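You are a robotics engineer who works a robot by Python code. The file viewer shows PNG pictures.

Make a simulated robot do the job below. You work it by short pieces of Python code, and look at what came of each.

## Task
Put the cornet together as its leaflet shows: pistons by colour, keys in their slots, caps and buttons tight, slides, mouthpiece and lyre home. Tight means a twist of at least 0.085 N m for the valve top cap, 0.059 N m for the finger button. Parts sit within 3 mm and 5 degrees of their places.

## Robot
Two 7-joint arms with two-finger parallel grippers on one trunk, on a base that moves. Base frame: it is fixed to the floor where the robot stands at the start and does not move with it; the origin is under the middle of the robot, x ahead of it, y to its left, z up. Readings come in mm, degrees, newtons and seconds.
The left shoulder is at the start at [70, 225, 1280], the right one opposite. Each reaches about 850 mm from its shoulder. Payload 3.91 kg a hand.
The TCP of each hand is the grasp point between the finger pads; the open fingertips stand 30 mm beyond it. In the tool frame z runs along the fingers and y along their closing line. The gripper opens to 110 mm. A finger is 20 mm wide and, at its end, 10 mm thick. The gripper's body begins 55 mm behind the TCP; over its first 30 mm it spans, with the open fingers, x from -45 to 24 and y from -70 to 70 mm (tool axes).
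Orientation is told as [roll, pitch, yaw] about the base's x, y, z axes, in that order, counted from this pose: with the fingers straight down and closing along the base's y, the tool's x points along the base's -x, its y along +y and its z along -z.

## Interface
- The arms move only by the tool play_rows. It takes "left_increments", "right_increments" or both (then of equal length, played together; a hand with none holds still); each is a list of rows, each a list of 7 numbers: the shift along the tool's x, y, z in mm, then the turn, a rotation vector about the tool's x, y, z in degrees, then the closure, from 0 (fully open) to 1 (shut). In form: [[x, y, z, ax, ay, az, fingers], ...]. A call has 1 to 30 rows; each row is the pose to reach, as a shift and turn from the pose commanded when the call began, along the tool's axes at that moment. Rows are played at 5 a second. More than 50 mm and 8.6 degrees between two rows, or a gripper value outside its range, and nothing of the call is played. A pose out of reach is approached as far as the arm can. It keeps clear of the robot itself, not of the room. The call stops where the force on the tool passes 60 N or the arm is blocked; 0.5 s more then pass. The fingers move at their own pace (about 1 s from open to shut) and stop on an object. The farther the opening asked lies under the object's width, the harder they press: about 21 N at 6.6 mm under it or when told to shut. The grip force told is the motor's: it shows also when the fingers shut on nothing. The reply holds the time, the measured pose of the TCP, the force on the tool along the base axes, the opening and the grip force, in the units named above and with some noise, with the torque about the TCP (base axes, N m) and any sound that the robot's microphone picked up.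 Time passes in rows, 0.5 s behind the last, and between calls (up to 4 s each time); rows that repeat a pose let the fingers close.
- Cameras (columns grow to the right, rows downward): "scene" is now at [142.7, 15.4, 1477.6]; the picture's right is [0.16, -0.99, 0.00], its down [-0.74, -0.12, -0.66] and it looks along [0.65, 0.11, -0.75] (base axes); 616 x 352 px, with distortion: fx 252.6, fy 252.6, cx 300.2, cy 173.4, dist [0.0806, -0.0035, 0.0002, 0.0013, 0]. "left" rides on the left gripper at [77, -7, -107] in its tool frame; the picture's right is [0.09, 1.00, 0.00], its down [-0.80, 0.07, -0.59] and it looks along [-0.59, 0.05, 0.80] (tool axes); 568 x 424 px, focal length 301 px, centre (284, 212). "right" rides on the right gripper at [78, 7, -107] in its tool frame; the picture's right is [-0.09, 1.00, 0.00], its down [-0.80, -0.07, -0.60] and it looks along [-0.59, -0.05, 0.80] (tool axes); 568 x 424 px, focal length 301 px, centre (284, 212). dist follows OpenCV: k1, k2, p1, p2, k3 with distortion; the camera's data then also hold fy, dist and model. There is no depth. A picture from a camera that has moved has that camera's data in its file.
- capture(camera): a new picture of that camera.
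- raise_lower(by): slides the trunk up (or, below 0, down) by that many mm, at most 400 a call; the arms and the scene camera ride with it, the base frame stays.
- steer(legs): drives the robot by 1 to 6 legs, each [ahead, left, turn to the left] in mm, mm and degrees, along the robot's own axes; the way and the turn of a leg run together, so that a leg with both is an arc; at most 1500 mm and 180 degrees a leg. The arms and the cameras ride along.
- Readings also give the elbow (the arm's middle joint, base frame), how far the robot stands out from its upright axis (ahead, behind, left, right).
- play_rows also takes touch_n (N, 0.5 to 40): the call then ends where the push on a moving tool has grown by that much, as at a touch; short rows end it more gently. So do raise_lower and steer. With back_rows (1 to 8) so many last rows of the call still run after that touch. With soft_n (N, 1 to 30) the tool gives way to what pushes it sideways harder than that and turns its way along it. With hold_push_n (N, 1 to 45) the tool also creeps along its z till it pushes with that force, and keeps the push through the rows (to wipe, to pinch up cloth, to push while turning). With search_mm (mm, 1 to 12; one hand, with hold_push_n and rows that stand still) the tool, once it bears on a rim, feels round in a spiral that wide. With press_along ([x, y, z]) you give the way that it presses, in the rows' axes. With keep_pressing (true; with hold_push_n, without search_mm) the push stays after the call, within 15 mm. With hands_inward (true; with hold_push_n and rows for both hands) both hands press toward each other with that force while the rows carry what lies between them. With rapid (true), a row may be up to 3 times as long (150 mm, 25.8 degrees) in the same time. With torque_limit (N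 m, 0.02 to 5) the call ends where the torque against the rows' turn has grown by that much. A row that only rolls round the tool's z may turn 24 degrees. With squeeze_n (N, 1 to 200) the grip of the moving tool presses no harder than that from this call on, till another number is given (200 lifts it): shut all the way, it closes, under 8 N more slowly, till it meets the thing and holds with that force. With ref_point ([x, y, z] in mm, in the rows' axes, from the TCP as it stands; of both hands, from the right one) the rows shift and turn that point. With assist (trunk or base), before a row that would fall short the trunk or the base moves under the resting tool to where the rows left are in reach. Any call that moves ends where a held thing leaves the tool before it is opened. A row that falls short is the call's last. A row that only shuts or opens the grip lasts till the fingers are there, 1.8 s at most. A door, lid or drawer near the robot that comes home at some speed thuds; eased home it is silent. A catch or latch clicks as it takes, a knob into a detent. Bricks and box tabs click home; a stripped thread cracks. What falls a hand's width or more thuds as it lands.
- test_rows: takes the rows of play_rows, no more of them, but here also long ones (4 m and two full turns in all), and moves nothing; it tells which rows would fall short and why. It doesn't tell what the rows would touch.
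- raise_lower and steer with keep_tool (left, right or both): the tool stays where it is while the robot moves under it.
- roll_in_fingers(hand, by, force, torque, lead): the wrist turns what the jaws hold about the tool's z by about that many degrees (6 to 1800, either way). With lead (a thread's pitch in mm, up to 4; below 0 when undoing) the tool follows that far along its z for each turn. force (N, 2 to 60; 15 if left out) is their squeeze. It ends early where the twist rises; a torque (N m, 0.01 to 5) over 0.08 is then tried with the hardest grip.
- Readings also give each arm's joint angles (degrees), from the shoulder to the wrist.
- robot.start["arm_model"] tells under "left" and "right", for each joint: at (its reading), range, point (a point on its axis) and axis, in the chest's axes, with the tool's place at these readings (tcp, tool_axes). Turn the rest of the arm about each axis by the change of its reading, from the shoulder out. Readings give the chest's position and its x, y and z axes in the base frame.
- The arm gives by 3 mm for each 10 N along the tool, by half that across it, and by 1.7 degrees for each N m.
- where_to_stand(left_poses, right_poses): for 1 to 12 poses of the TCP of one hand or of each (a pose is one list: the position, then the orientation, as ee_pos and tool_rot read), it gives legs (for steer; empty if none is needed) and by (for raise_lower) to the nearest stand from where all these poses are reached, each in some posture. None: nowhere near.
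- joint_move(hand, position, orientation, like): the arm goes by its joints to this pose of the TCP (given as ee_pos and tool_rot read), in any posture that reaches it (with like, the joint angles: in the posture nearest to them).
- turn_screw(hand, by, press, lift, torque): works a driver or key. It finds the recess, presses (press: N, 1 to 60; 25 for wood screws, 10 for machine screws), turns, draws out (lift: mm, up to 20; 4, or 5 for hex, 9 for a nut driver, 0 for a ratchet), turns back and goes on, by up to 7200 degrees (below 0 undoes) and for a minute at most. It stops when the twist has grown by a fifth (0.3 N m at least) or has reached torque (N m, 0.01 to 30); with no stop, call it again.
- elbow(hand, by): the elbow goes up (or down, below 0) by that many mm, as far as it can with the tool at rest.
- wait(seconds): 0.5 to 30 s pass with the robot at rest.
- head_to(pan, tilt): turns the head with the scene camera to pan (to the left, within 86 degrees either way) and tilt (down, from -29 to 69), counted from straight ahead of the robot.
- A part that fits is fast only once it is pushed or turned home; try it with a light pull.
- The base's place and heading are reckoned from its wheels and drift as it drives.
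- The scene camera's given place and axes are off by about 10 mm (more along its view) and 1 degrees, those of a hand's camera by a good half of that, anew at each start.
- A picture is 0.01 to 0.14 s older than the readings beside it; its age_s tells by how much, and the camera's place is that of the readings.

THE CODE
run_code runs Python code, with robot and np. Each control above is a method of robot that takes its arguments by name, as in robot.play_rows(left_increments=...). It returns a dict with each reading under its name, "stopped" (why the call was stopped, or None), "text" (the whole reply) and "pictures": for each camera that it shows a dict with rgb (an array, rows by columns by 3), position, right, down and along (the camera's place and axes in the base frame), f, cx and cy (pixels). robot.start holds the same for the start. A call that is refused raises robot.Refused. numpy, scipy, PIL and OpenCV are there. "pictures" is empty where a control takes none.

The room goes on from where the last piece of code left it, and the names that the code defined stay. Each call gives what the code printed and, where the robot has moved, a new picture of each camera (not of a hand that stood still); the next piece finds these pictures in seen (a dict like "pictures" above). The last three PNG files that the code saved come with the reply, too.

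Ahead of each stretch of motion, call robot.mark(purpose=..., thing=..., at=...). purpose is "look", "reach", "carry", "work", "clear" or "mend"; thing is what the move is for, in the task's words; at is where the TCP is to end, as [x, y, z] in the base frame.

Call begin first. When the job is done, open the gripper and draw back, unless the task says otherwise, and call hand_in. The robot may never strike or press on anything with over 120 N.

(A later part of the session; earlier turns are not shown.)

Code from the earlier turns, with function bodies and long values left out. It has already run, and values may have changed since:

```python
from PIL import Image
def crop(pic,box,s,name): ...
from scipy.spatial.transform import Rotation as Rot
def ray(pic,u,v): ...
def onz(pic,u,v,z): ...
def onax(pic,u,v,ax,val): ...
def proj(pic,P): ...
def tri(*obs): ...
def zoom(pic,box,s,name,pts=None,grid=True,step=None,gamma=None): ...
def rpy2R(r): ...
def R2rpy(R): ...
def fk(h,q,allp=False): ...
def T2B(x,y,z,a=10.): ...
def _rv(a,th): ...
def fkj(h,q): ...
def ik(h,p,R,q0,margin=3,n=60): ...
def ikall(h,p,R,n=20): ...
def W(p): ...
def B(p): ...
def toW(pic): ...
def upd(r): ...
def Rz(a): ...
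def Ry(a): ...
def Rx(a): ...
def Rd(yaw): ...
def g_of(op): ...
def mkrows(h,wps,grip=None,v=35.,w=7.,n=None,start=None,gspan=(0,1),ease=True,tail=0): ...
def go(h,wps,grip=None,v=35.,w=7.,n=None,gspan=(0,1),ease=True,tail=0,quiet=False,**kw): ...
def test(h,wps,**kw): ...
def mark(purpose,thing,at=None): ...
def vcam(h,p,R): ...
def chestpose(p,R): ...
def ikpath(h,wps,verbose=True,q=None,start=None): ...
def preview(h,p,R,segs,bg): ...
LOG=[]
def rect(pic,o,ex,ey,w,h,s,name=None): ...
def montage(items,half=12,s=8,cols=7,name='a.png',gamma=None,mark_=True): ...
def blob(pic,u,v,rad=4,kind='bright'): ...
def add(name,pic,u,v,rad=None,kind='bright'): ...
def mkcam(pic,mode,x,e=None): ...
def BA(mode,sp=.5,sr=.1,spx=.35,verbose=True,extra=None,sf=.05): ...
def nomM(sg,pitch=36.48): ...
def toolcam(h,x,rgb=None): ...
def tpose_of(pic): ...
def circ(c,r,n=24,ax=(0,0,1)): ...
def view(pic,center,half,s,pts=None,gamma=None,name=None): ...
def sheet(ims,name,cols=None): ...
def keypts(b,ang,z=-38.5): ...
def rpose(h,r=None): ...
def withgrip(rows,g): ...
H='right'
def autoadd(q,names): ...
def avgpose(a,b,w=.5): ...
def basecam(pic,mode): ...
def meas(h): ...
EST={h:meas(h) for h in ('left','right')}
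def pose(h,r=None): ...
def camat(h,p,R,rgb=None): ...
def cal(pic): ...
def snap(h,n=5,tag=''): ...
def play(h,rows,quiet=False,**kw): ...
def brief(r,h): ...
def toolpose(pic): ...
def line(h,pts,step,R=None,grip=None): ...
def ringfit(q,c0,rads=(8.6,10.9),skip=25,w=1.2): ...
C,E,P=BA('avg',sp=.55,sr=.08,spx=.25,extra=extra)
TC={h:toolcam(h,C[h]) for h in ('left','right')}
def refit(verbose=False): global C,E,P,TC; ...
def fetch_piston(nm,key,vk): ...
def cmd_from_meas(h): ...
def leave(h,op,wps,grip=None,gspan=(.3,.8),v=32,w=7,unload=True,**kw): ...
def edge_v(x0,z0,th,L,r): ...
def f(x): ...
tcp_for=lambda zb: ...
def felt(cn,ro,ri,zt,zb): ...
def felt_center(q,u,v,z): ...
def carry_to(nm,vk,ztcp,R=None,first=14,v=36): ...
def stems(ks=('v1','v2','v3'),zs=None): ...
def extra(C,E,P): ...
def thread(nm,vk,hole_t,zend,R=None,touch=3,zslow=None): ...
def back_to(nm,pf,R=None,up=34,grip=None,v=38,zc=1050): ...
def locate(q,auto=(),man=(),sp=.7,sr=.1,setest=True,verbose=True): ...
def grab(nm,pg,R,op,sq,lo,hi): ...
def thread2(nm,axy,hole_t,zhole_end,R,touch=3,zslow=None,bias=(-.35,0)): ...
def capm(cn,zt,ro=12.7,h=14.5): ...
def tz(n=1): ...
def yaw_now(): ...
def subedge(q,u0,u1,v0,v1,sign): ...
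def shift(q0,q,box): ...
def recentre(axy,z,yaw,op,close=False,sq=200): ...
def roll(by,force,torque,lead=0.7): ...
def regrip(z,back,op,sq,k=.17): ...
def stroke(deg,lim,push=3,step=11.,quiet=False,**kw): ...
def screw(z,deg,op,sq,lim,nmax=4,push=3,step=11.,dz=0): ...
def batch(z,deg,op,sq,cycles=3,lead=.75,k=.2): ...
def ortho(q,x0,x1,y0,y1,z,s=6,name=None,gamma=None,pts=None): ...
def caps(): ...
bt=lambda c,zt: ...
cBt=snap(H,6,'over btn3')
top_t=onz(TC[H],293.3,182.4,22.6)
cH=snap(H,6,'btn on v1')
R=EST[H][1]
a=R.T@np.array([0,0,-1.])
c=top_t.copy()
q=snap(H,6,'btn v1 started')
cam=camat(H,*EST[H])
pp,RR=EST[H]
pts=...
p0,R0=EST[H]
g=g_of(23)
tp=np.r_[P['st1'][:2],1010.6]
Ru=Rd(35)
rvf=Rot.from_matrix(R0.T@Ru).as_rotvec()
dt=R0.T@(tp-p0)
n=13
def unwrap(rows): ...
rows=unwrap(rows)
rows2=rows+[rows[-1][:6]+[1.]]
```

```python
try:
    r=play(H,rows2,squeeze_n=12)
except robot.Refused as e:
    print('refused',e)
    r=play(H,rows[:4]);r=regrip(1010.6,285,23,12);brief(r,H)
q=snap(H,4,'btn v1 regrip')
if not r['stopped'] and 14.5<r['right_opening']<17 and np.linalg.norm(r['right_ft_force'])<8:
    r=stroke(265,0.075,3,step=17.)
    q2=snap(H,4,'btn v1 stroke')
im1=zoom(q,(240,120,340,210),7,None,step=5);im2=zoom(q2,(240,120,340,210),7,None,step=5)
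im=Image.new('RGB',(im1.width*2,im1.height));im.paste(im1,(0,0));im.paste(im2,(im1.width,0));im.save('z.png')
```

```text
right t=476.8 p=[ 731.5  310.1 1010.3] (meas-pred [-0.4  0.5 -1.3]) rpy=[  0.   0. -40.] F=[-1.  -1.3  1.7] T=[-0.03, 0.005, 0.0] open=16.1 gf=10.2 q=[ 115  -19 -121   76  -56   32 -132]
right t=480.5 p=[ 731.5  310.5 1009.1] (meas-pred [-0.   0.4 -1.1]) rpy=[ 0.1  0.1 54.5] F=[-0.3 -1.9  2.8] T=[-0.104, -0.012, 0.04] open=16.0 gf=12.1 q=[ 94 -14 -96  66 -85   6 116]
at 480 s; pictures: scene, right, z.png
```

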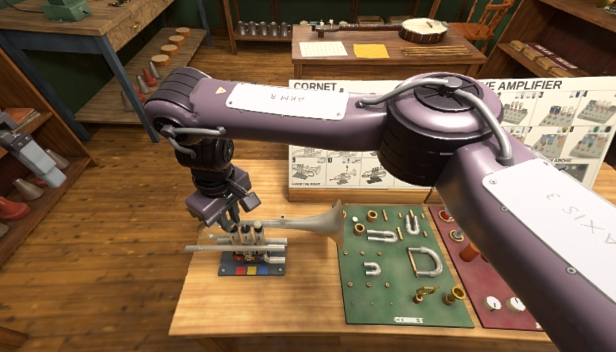

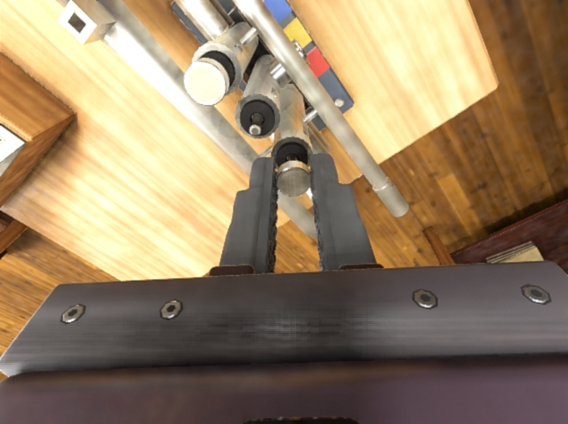

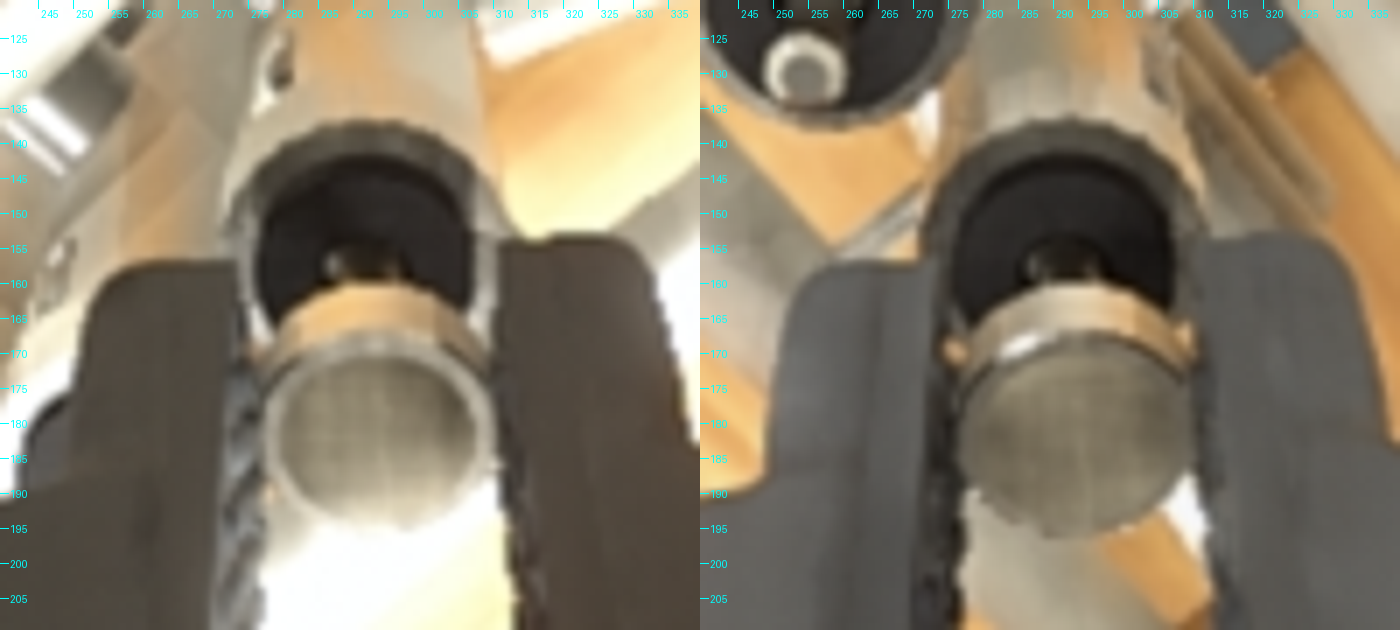

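```python
r=screw(1010.0,270,23,12,0.075,nmax=4,push=3,step=17.,dz=-.5)
brief(r,H)
q=snap(H,5,'btn v1 stroke')
zoom(q,(230,110,360,220),7,'z.png',step=5)
```

```text
stroke 0 F [-0.4 -0.8  3.4] Tz -0.01 open 16.1 p [ 730.3  310.6 1009.3] yaw 55.1 None
 stroke 1 F [-0.1 -1.8  3.2] Tz 0.04 open 16.1 p [ 731.5  309.3 1009.6] yaw 54.8 None
right t=503.1 p=[ 731.4  309.7 1008.5] (meas-pred [-0.1  0.3 -1.7]) rpy=[  0.1   0.1 126.2] F=[-1.   0.6  0.7] T=[0.015, 0.028, -0.01] open=16.0 gf=12.4 q=[ 95 -14 -97  67 -84   8  44]
    stopped in row 14 (right hand): the torque grew by the amount asked; the commanded pose is now the measured one
   STOPPED: stopped in row 14 (right hand): the torque grew by the amount asked; the commanded pose is now the measured one
 stroke 2 F [-1.   0.6  0.7] Tz -0.01 open 16.0 p [ 731.4  309.7 1008.5] yaw 126.2 stopped in row 14 (right hand): the torque grew by the amount asked; the commanded pose is now the measured one
right t=503.1 p=[ 731.4  309.7 1008.5] (meas-pred [-0.1  0.3 -1.7]) rpy=[  0.1   0.1 126.2] F=[-1.   0.6  0.7] T=[0.015, 0.028, -0.01] open=16.0 gf=12.4 q=[ 95 -14 -97  67 -84   8  44]
    stopped in row 14 (right hand): the torque grew by the amount asked; the commanded pose is now the measured one
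   STOPPED: stopped in row 14 (right hand): the torque grew by the amount asked; the commanded pose is now the measured one
at 503 s; pictures: scene, right, z.png
```

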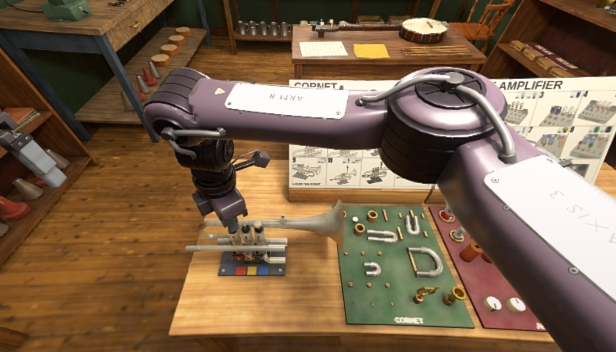

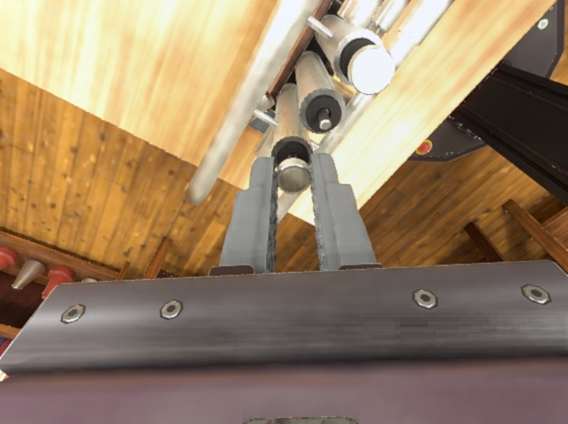

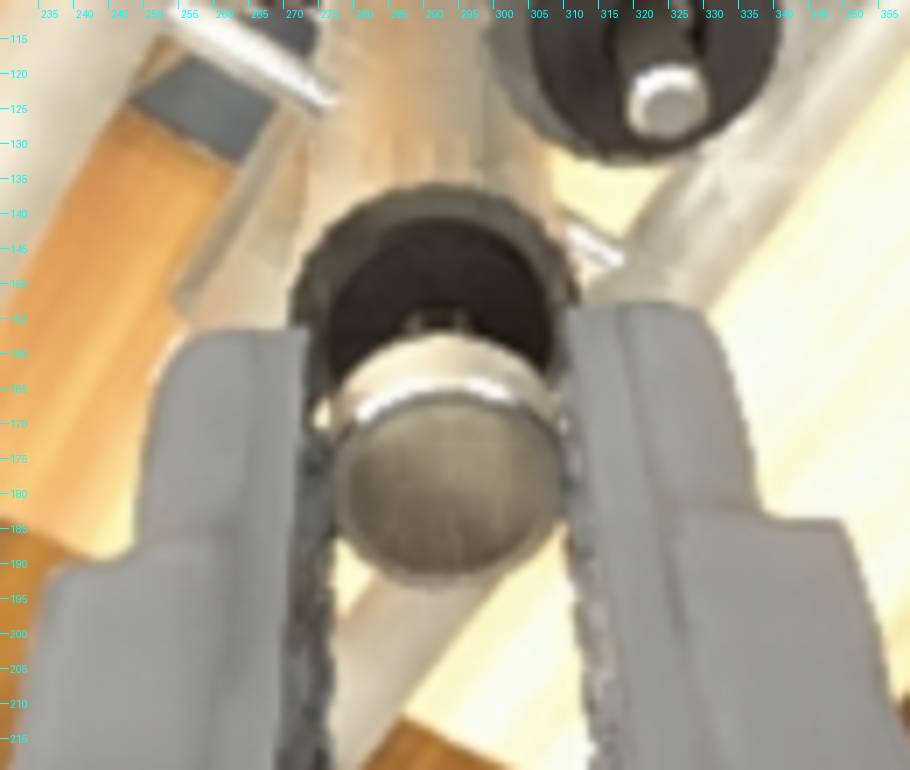

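```python
r=roll(30,15,0.078,0.7)
q=snap(H,4,'after roll btn v1')
ok='rose' in (r['stopped'] or '')
if ok:
    pf=np.array([848.8,-2.2,874.])
    p0,R0=EST[H]
    wps=[(p0+[0,0,24],R0),([p0[0]+12,p0[1]-80,1058],Rd(yaw_now())),([800,50,1052],Rd(120)),([pf[0]-4,-8,985],Rd(125)),([pf[0],pf[1],915],Rd(125)),(pf,Rd(125))]
    ikpath(H,wps)
    cam=cal(cBt)
    ortho(LOG[[i for i,l in enumerate(LOG) if l.get('tag')=='over btn3'][0]],790,900,-70,60,826,6,'z.png')
```

```text
right t=513.4 p=[ 731.7  310.5 1008.4] (meas-pred 0) rpy=[ 0.1  0.3 99. ] F=[ 1.   0.3 -0.3] T=[-0.023, -0.016, 0.0] open=25.7 gf=0.0 q=[ 95 -14 -97  66 -85   7  71]
    fingers rolled: 12.0 | strokes: 2 | stopped: the twist at the wrist rose to the torque asked for
   STOPPED: the twist at the wrist rose to the torque asked for
[ 732.  310. 1032.] [ 0.  0. 99.] q [ 102.  -15. -102.   67.  -81.   16.   73.] err 0.0 worst 0.0
[ 744.  230. 1058.] [ 0.  0. 99.] q [ 106.    1. -101.   83.  -81.   17.   73.] err 0.2 worst 0.2
[ 800   50 1052] [  0.   0. 120.] q [ 110.   27. -110.   92.  -78.   17.   34.] err 0.0 worst 0.2
[845.  -8. 985.] [  0.   0. 125.] q [ 104.   28. -118.   81.  -70.   15.   18.] err 0.3 worst 0.3
[849.  -2. 915.] [  0.   0. 125.] q [  96.   24. -120.   75.  -64.   12.   17.] err 0.1 worst 0.3
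[849.  -2. 874.] [  0.   0. 125.] q [  91.   22. -122.   71.  -60.   11.   16.] err 0.0 worst 0.3
at 513 s; pictures: scene, right, z.png
```

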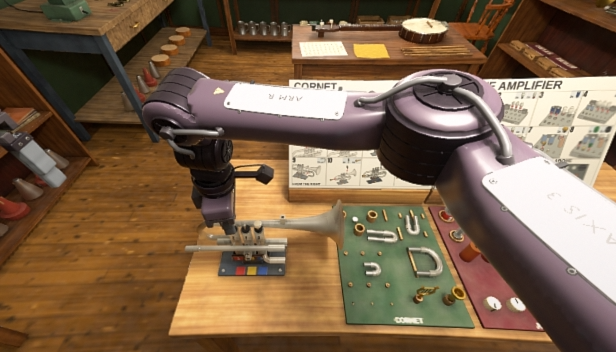

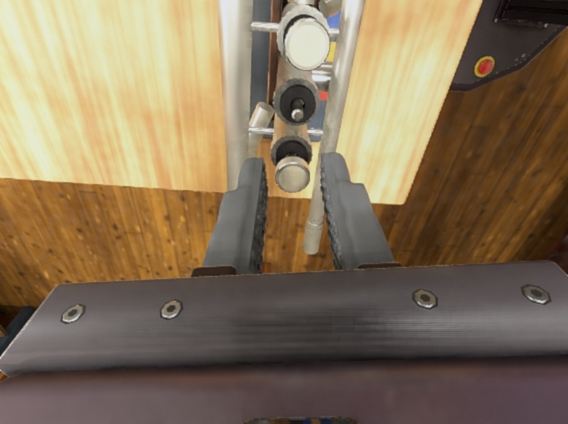

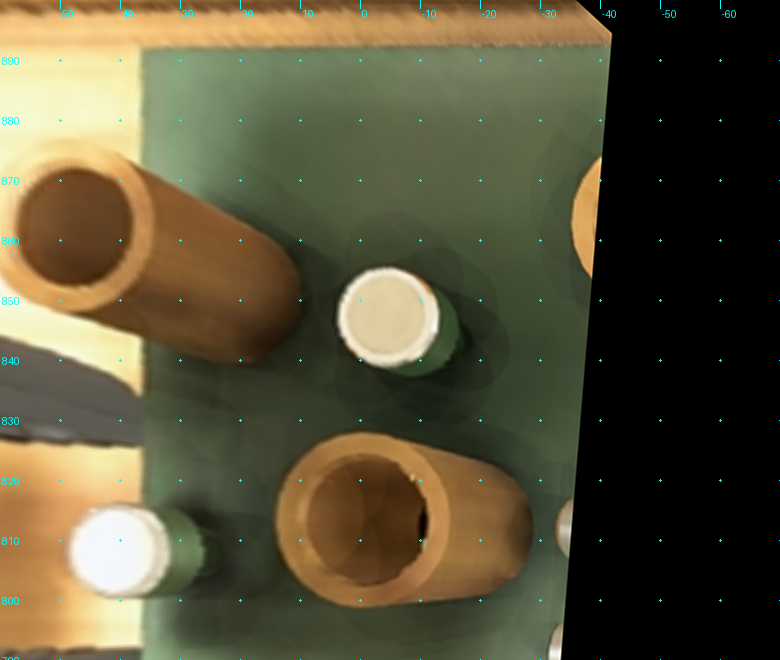

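```python
pf=np.array([848.8,-2.2,874.]);Rb=Rd(-12)
p0,R0=EST[H]
wps=[(p0+[0,0,24],R0),([p0[0]+15,p0[1]-85,1058],Rd(85)),([812,55,1055],Rd(30)),([pf[0]+2,-12,995],Rd(-8)),([pf[0]+1,-6,920],Rb),(pf,Rb)]
ikpath(H,wps)
mark('reach','finger button',pf)
r=go(H,wps,v=38,w=8.2,grip=g_of(23),gspan=(.2,.7))
cBt=snap(H,6,'over btn2')
locate(cBt,['btn2'])
cam=camat(H,*EST[H])
zoom(cBt,(200,70,400,200),5,'z.png',pts=proj(cam,np.vstack([circ(P['btn2'],8.3),circ([858,37.3,833],13.5),circ([813.3,-7.7,833],13.5)])))
```

```text
[ 732.  310. 1032.] [ 0.  0. 99.] q [ 102.  -15. -102.   67.  -81.   16.   73.] err 0.0 worst 0.0
[ 747.  225. 1058.] [ 0.  0. 85.] q [ 106.    1. -101.   83.  -81.   17.   87.] err 0.2 worst 0.2
[ 812   55 1055] [ 0.  0. 30.] q [ 107.   25. -107.   87.  -81.   16.  121.] err 0.0 worst 0.2
[851. -12. 995.] [ 0.  0. -8.] q [  99.   29. -108.   77.  -78.   11.  146.] err 0.0 worst 0.3
[850.  -6. 920.] [  0.   0. -12.] q [  91.   27. -111.   73.  -71.    6.  149.] err 0.1 worst 0.3
[849.  -2. 874.] [  0.   0. -12.] q [  86.   24. -112.   69.  -66.    5.  148.] err 0.0 worst 0.3
right t=518.0 p=[849.5  -2.8 873.7] (meas-pred [ 1.3 -1.2 -0.5]) rpy=[  0.1  -0.  -12. ] F=[ 0.6  0.2 -0.1] T=[0.006, -0.021, 0.0] open=23.0 gf=0.0 q=[  90   24 -119   72  -62    9  152]
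located [850.82  -2.03 874.05] shift [ 1.3   0.81  0.31  0.01 -0.01 -0.  ] [('btn2', [0.1, 0.1])]
at 518 s; pictures: scene, right, z.png
```

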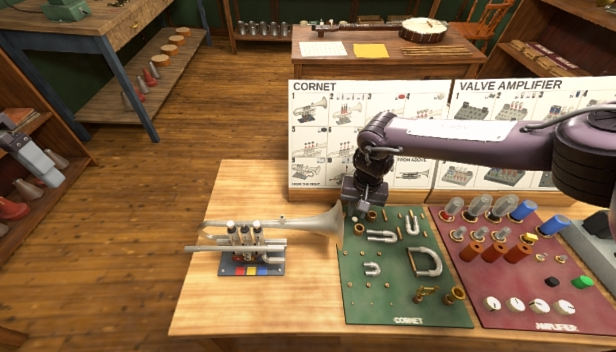

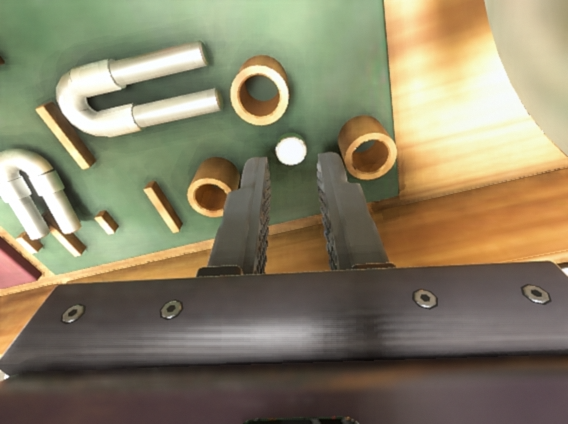

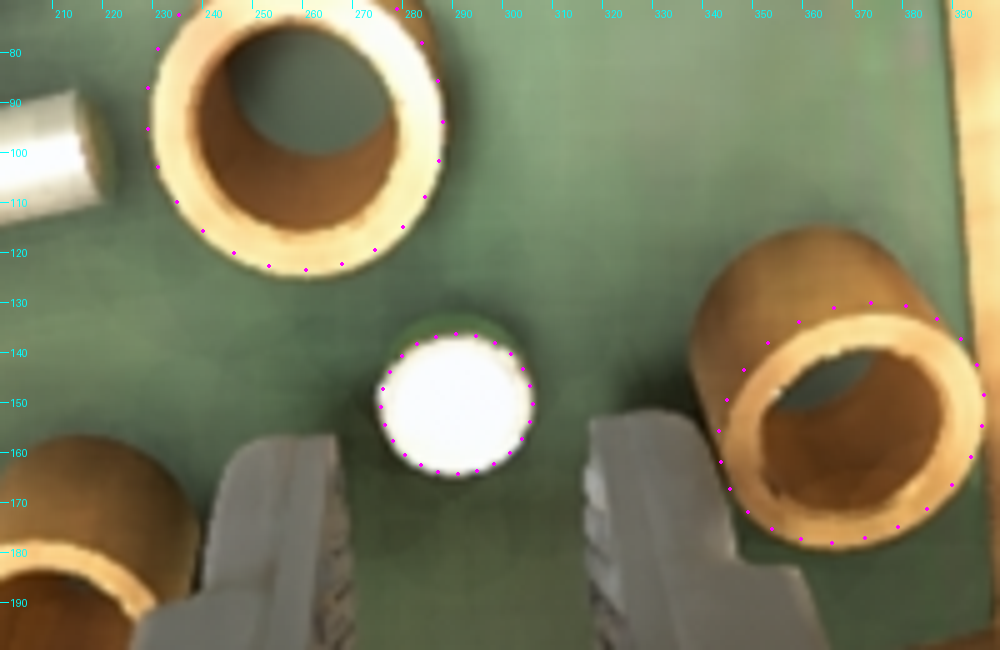

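```python
for uv in [(318,153.5),(333,152),(341,162),(347,183),(359,183.5),(366,205),(267,157),(240,187),(229,190)]:
    print(uv,onax(TC[H],*uv,0,10.).round(1),onax(TC[H],*uv,0,8.).round(1))
print(onz(cal(cBt),370,155.5,833),onz(cal(cBt),259,94.5,833))
```

```text
(318, 153.5) [10.  12.4 29.1] [ 8.  12.7 33.2]
(333, 152) [10.  19.5 29.6] [ 8.  20.  33.7]
(341, 162) [10.  21.7 19.1] [ 8.  22.3 22.9]
(347, 183) [10.  21.4  1.2] [ 8.  22.   4.5]
(359, 183.5) [10.  25.9  0.3] [ 8.  26.7  3.5]
(366, 205) [ 10.   25.6 -14.2] [  8.   26.3 -11.5]
(267, 157) [ 10.  -11.8  29. ] [  8.  -12.2  33.1]
(240, 187) [ 10.  -21.6   3.3] [  8.  -22.3   6.6]
(229, 190) [ 10.  -25.8   1.5] [  8.  -26.7   4.7]
[858.19  37.48 833.  ] [813.34  -7.53 833.  ]
at 518 s; pictures: none, as the robot has not moved
```

```python
pg=np.array([848.8,-2.2,846.6])
grab('finger button',pg,Rb,23,12,13,19)
cBh2=snap(H,6,'btn2 held')
p0=EST[H][0];t=P['st2'];zt=1021.
wps=[(p0+[0,0,30],Rb),([p0[0]+1,-9,950],Rb),([p0[0]-4,-2,1030],Rd(15)),([790,110,1062],Rd(70)),([t[0]+4,t[1]-18,1046],Rd(120)),([t[0],t[1],zt],Rd(130))]
ikpath(H,wps)
mark('carry','finger button',[t[0],t[1],zt])
r=go(H,wps,v=36,w=8.3)
cG=snap(H,8,'btn over v2')
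cam=camat(H,*EST[H])
pts=np.vstack([proj(cam,[P[k] for k in ('st2',)]),proj(cam,circ(np.r_[P['st3'][:2],984.7],8.3)),proj(cam,circ(np.r_[P['st2'][:2],958.7],11.6)),proj(cam,circ(np.r_[P['st3'][:2],958.7],11.6)),proj(TC[H],circ([0,0,24],8.4))])
print(pts[:1])
zoom(cG,(255,75,365,205),8,'z.png',pts=pts,step=5)
```

```text
right t=520.6 p=[848.3  -2.1 846.5] (meas-pred [-1.9  0.4 -0.5]) rpy=[  0.   0. -12.] F=[ 0.1 -1.   2.9] T=[0.008, -0.012, -0.02] open=15.9 gf=12.7 q=[  87   23 -120   69  -60    8  151]
[848.  -2. 876.] [  0.   0. -12.] q [  90.   24. -119.   71.  -62.    9.  151.] err 0.0 worst 0.1
[849.  -9. 950.] [  0.   0. -12.] q [  98.   27. -116.   77.  -69.   12.  152.] err 0.1 worst 0.1
[ 844.   -2. 1030.] [ 0.  0. 15.] q [ 109.   28. -117.   82.  -74.   19.  128.] err 0.2 worst 0.2
[ 790  110 1062] [ 0.  0. 70.] q [ 115.   16. -116.   92.  -71.   24.   94.] err 0.0 worst 0.2
[ 736.  264. 1046.] [  0.   0. 120.] q [ 116.   -8. -115.   83.  -64.   29.   62.] err 0.0 worst 0.2
[ 732.  282. 1021.] [  0.   0. 130.] q [ 115.  -13. -118.   80.  -60.   29.   55.] err 0.0 worst 0.2
right t=526.0 p=[ 730.5  282.  1021.4] (meas-pred [-2.8  0.2  0.7]) rpy=[ -0.1   0.1 130. ] F=[-0.9  0.4 -0.5] T=[0.003, 0.02, 0.01] open=15.9 gf=12.3 q=[ 116  -12 -118   82  -60   28   56]
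[[290.31 157.42]]
at 526 s; pictures: scene, right, z.png
```

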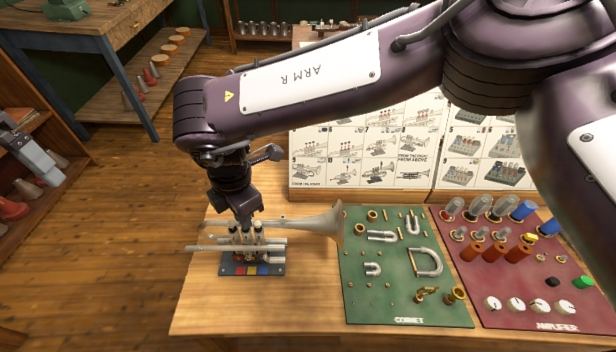

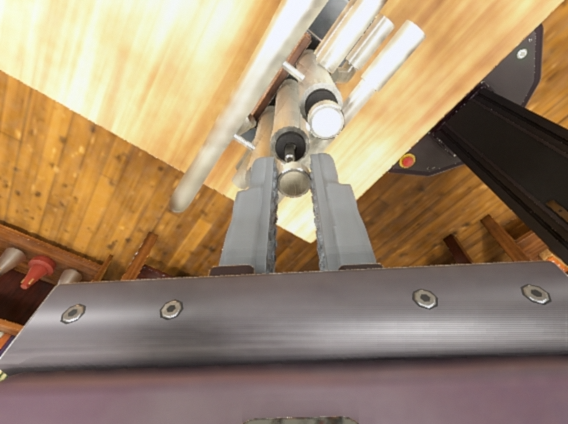

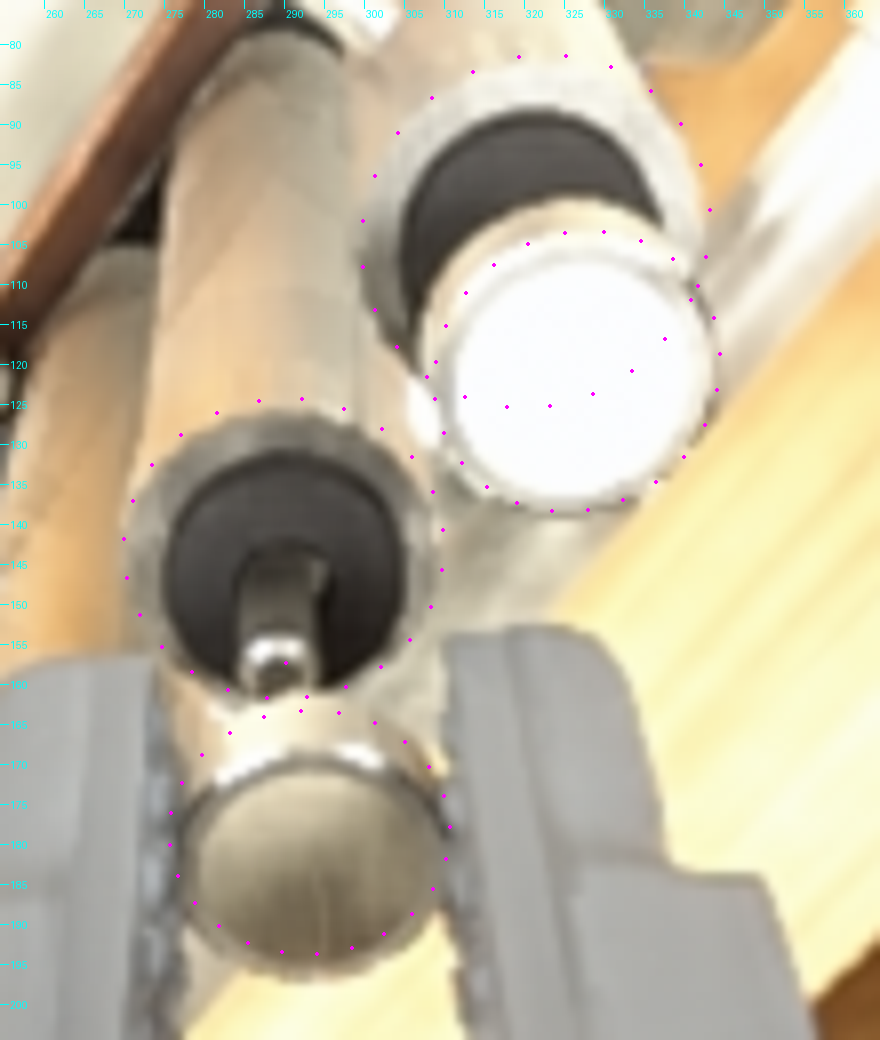

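```python
locate(cG,[],[(P['st2'],(289.2,158.7)),(np.r_[P['st3'][:2],984.7],(325.8,121.8))],sp=1.2)
top_t=onz(TC[H],293.5,182.5,23.8);print(top_t)
R=Rd(130);d=R@top_t;t=P['st2'][:2]-d[:2]
mark('carry','finger button',[t[0],t[1],987-d[2]])
rows=line(H,[[t[0],t[1],993-d[2]],[t[0],t[1],983-d[2]]],[2.2,1.5],R=R)
r=play(H,rows,touch_n=2.5)
cH=snap(H,6,'btn on v2')
cam=camat(H,*EST[H]);pp,RR=EST[H];print('top',pp+RR@top_t)
pts=np.vstack([proj(cam,circ(np.r_[P['st3'][:2],984.7],8.3)),proj(cam,circ(np.r_[P['st2'][:2],962.3],8.7)),proj(TC[H],circ(top_t,8.4))])
zoom(cH,(255,85,365,205),8,'z.png',pts=pts,step=5)
```

```text
located [ 729.97  281.79 1020.06] shift [-0.55 -0.17 -1.3  -0.02 -0.   -0.01] [('m', [0.1, -0.5]), ('m', [-0.1, 0.3])]
[-1.81  0.04 23.8 ]
right t=528.5 p=[ 733.3  280.9 1010.8] (meas-pred [0.1 0.4 4. ]) rpy=[  0.3  -0.1 130. ] F=[-1.  -0.8  0.2] T=[-0.021, 0.054, -0.03] open=15.9 gf=12.7 q=[ 115  -13 -120   81  -58   29   56]
    stopped in row 10 (right hand): the force on the tool changed by as much as was asked; the commanded pose now lies on the row's line, as far along as the tool got
   STOPPED: stopped in row 10 (right hand): the force on the tool changed by as much as was asked; the commanded pose now lies on the row's line, as far along as the tool got
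top [732.02 282.2  987.04]
at 528 s; pictures: scene, right, z.png
```

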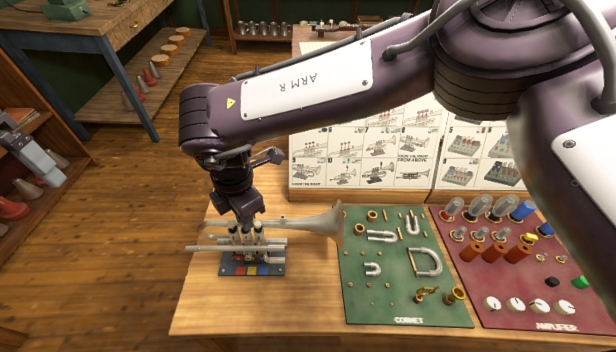

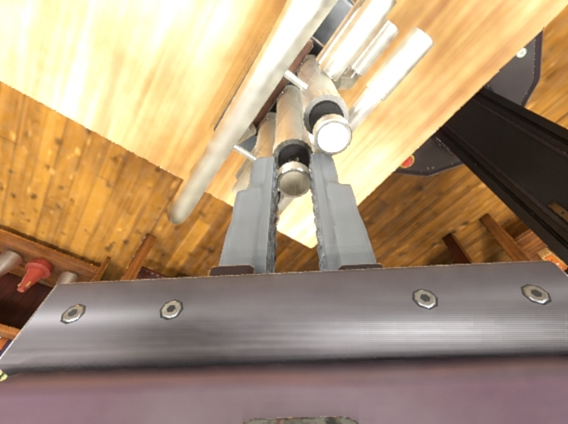

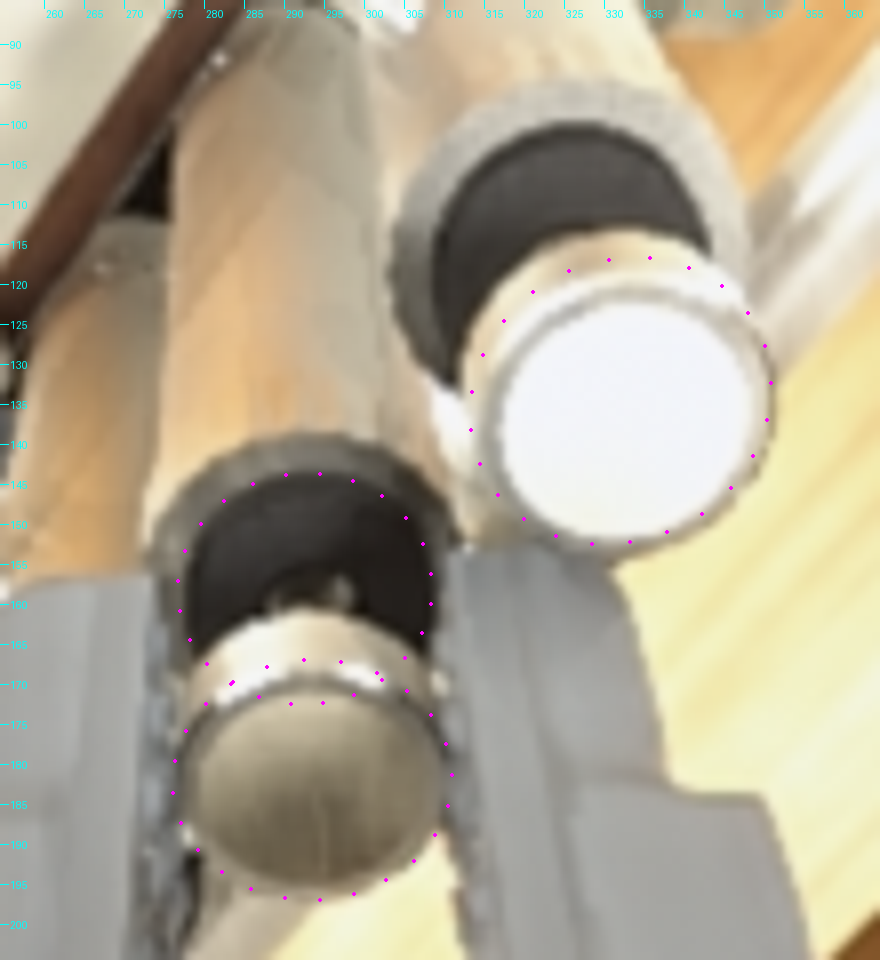

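```python
c=top_t.copy();rows=[]
for k in range(1,10):
    rv=np.array([0,0,8.4*k]);rows.append([float(x) for x in c-Rot.from_rotvec(np.radians(rv)).apply(c)]+[float(x) for x in rv]+[1.])
mark('work','finger button',EST[H][0])
r=play(H,rows,hold_push_n=3,torque_limit=0.1)
q=snap(H,5,'btn v2 started')
cam=camat(H,*EST[H]);pp,RR=EST[H];print('top',pp+RR@top_t)
pts=np.vstack([proj(cam,circ(np.r_[P['st3'][:2],984.7],8.3)),proj(cam,circ(np.r_[P['st2'][:2],962.3],8.7)),proj(TC[H],circ(top_t,8.4))])
zoom(q,(215,95,335,205),7,'z.png',pts=pts,step=5)
```

```text
right t=530.7 p=[ 731.3  281.2 1009.9] (meas-pred [ 0.2  0.4 -0.9]) rpy=[ 0.2  0.1 54.4] F=[-1.2  0.5  4. ] T=[-0.021, -0.006, 0.01] open=15.9 gf=12.4 q=[ 103   -9 -106   77  -75   17  122]
top [732.24 282.68 986.12]
at 531 s; pictures: scene, right, z.png
```

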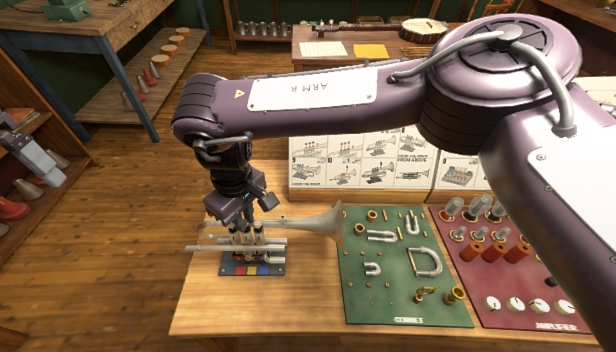

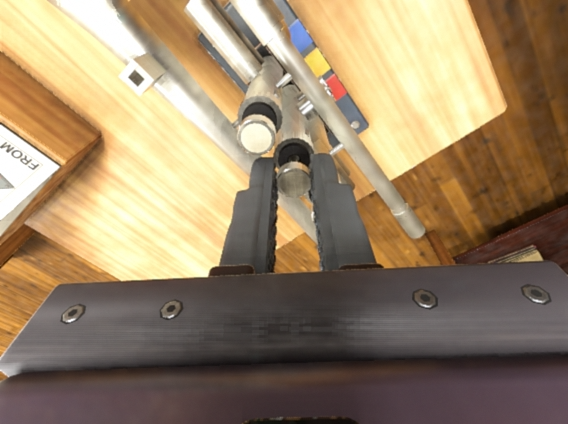

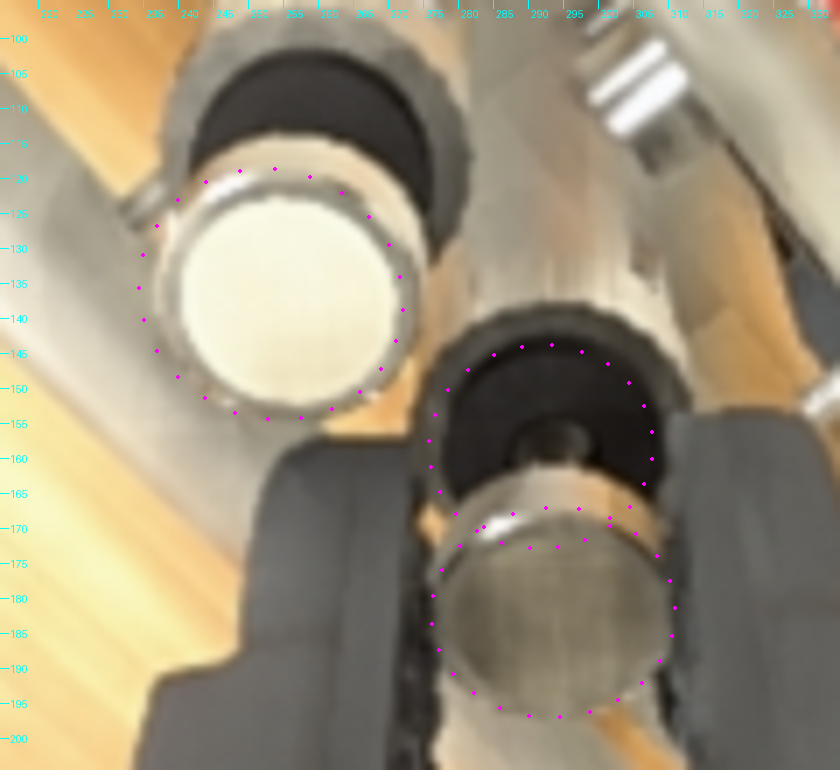

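```python
g=g_of(21.5)
dt=[-1.8,0.2,-1.5]
rows=[[0,0,-1.5,0,0,0,g]]+[dt+[0,0,-74*k/4,g] for k in range(1,5)]
rows.append(rows[-1][:6]+[1.])
rows+=[dt[:2]+[dt[2]+.3*k/4,0,0,-74+76*k/4,1.] for k in range(1,5)]
r=play(H,rows,squeeze_n=12)
q=snap(H,4,'btn v2 stroke')
zoom(q,(215,95,335,205),7,'z.png',pts=proj(TC[H],circ([0,0,24],8.4)),step=5)
```

```text
right t=533.6 p=[ 732.1  282.5 1010.7] (meas-pred [-0.5 -0.9 -1.7]) rpy=[ 0.1  0.1 52.3] F=[ 0.2 -0.8  1.8] T=[-0.01, 0.002, -0.01] open=15.9 gf=9.9 q=[ 105  -10 -109   78  -72   19  126]
at 534 s; pictures: scene, z.png
```

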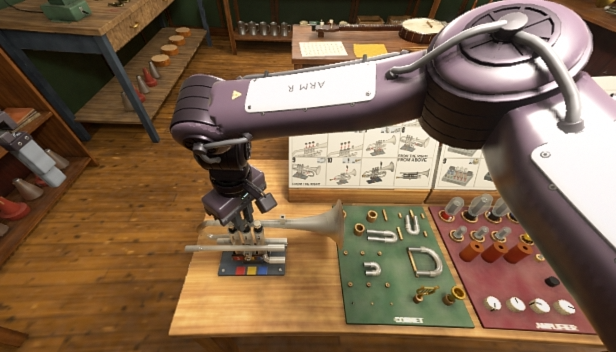

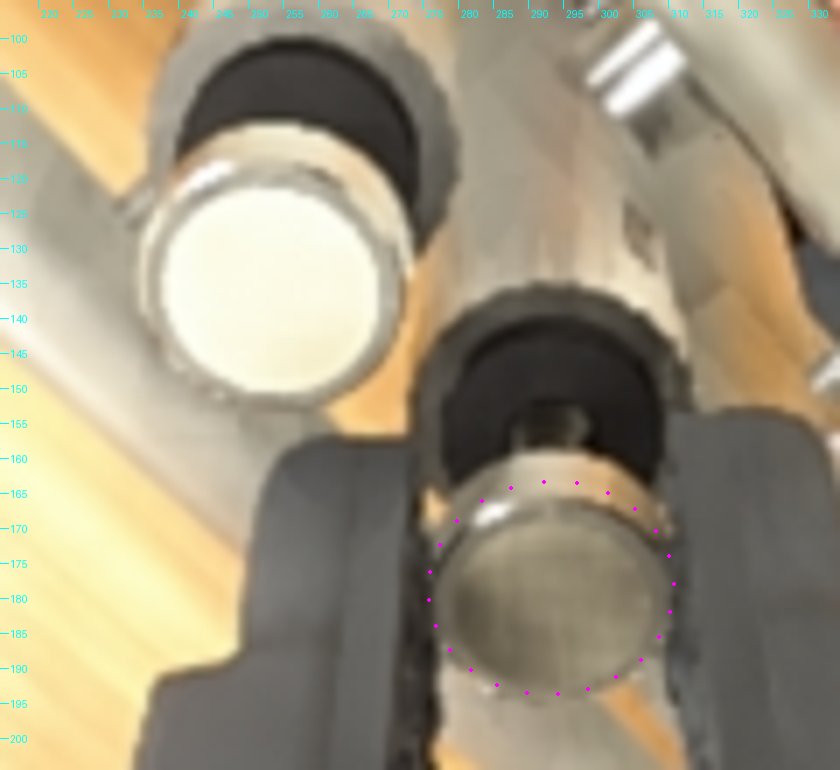

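```python
zc=1010.5
for k in range(3):
    r=batch(zc,76,21.5,12,3);zc-=.5
    if r['stopped'] or np.linalg.norm(W(r[H+'_ft_force'])[:2])>5: break
q=snap(H,4,'btn v2 stroke')
zoom(q,(215,95,335,205),7,'z.png',pts=proj(TC[H],circ([0,0,24],8.4)),step=5)
```

```text
batch t 545.3 F [ 0.  -0.4  1.9] Tz 0.00 open 15.9 p [ 732.2  282.2 1010.6] yaw 52.3 None
 batch t 556.6 F [-0.8 -1.   0.4] Tz 0.01 open 15.9 p [ 732.   281.9 1010.4] yaw 52.3 None
 batch t 567.2 F [-0.3 -0.4  2.6] Tz -0.03 open 16.0 p [ 732.   281.7 1009.5] yaw 52.3 None
at 567 s; pictures: scene, z.png
```

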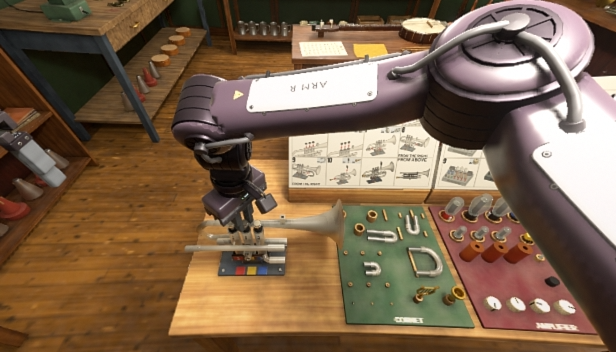

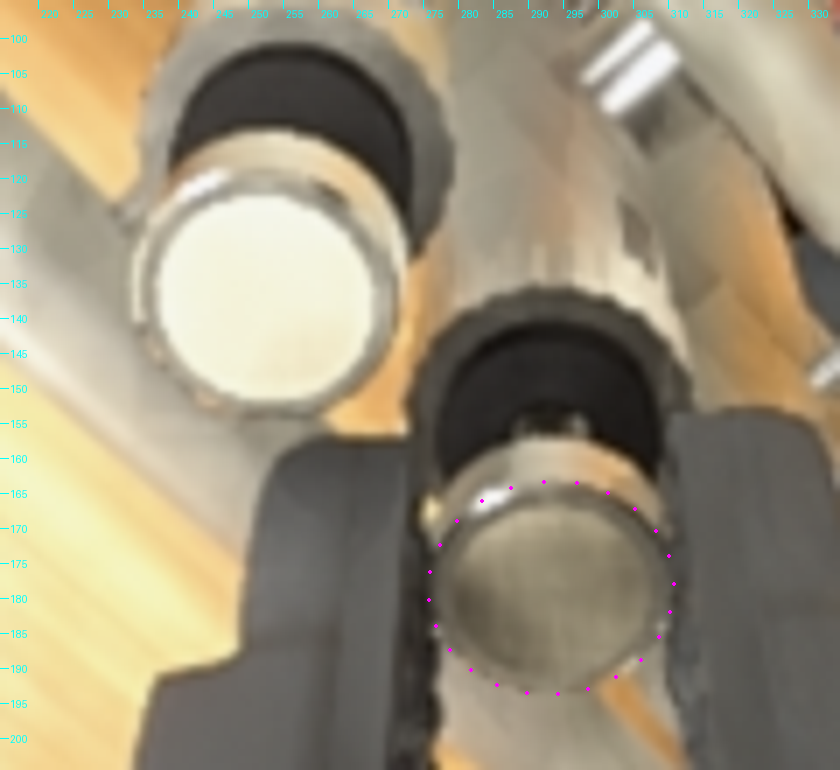

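```python
r=batch(1009.0,76,21.5,12,2)
if not r['stopped']:
    r=screw(1008.7,76,21.5,12,0.075,nmax=4,push=3,step=13.,dz=-.1)
q=snap(H,4,'btn v2 stroke')
zoom(q,(215,95,365,205),6,'z.png',pts=proj(TC[H],circ([0,0,24],8.4)),step=5)
```

```text
batch t 574.5 F [-0.7  2.4  1.9] Tz 0.02 open 16.0 p [ 732.1  281.5 1010. ] yaw 52.3 None
 stroke 0 F [-1.1 -0.8  1.7] Tz 0.00 open 16.0 p [ 732.   280.9 1009. ] yaw 52.1 None
right t=583.5 p=[ 732.4  281.6 1008.7] (meas-pred [ 0.5  0.7 -0.6]) rpy=[ 0.2 -0.1 99.4] F=[0.3 0.2 0.4] T=[-0.02, 0.003, -0.03] open=15.9 gf=12.6 q=[ 110  -11 -114   80  -66   24   82]
    stopped in row 4 (right hand): the torque grew by the amount asked; the commanded pose is now the measured one
   STOPPED: stopped in row 4 (right hand): the torque grew by the amount asked; the commanded pose is now the measured one
 stroke 1 F [0.3 0.2 0.4] Tz -0.03 open 15.9 p [ 732.4  281.6 1008.7] yaw 99.4 stopped in row 4 (right hand): the torque grew by the amount asked; the commanded pose is now the measured one
at 583 s; pictures: scene, right, z.png
```

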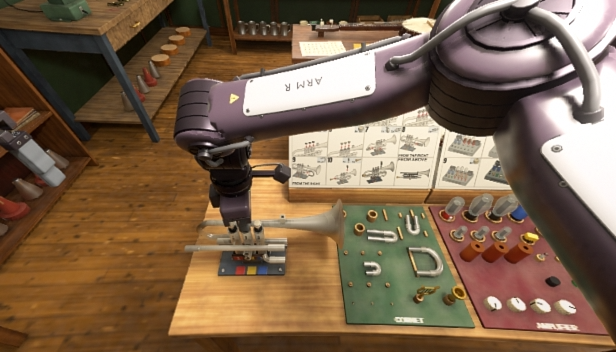

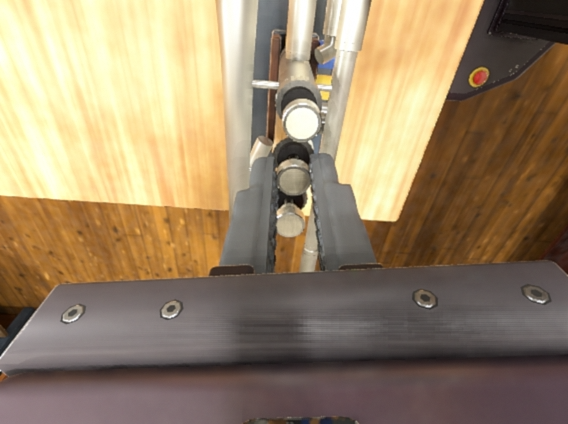

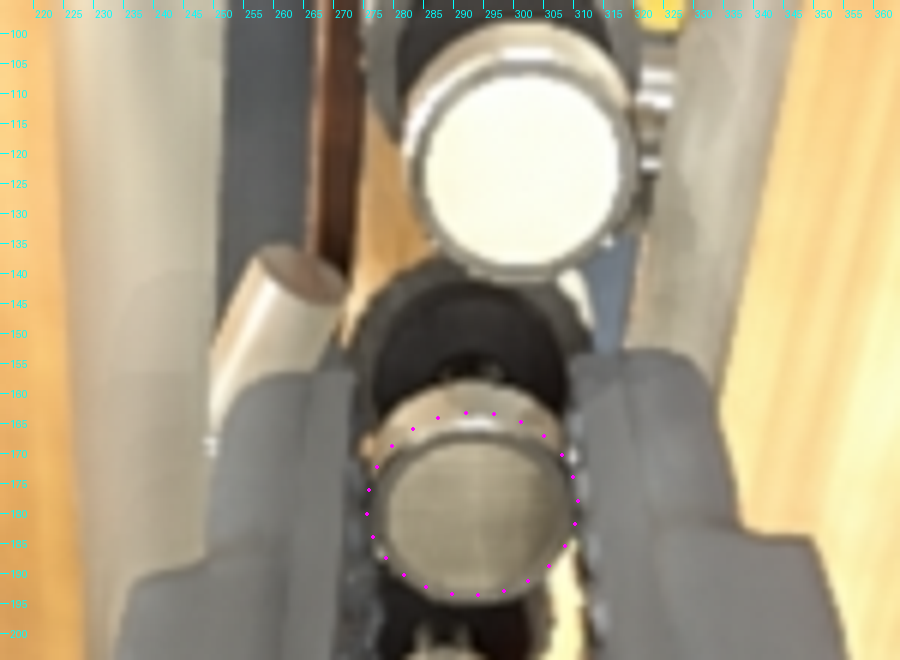

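```python
r=roll(30,15,0.078,0.7)
cAfter=snap(H,6,'after roll btn v2')
sN=snap('scene',4,'buttons on')
zoom(sN,(180,200,350,285),9,'z.png')
```

```text
right t=594.3 p=[ 731.2  282.2 1008.8] (meas-pred 0) rpy=[ 0.6  0.4 76.9] F=[-0.2  0.1 -0.4] T=[-0.01, 0.002, 0.02] open=25.9 gf=0.0 q=[ 106  -10 -110   77  -72   20  101]
    fingers rolled: 12.0 | strokes: 2 | stopped: the twist at the wrist rose to the torque asked for
   STOPPED: the twist at the wrist rose to the torque asked for
at 594 s; pictures: scene, right, z.png
```

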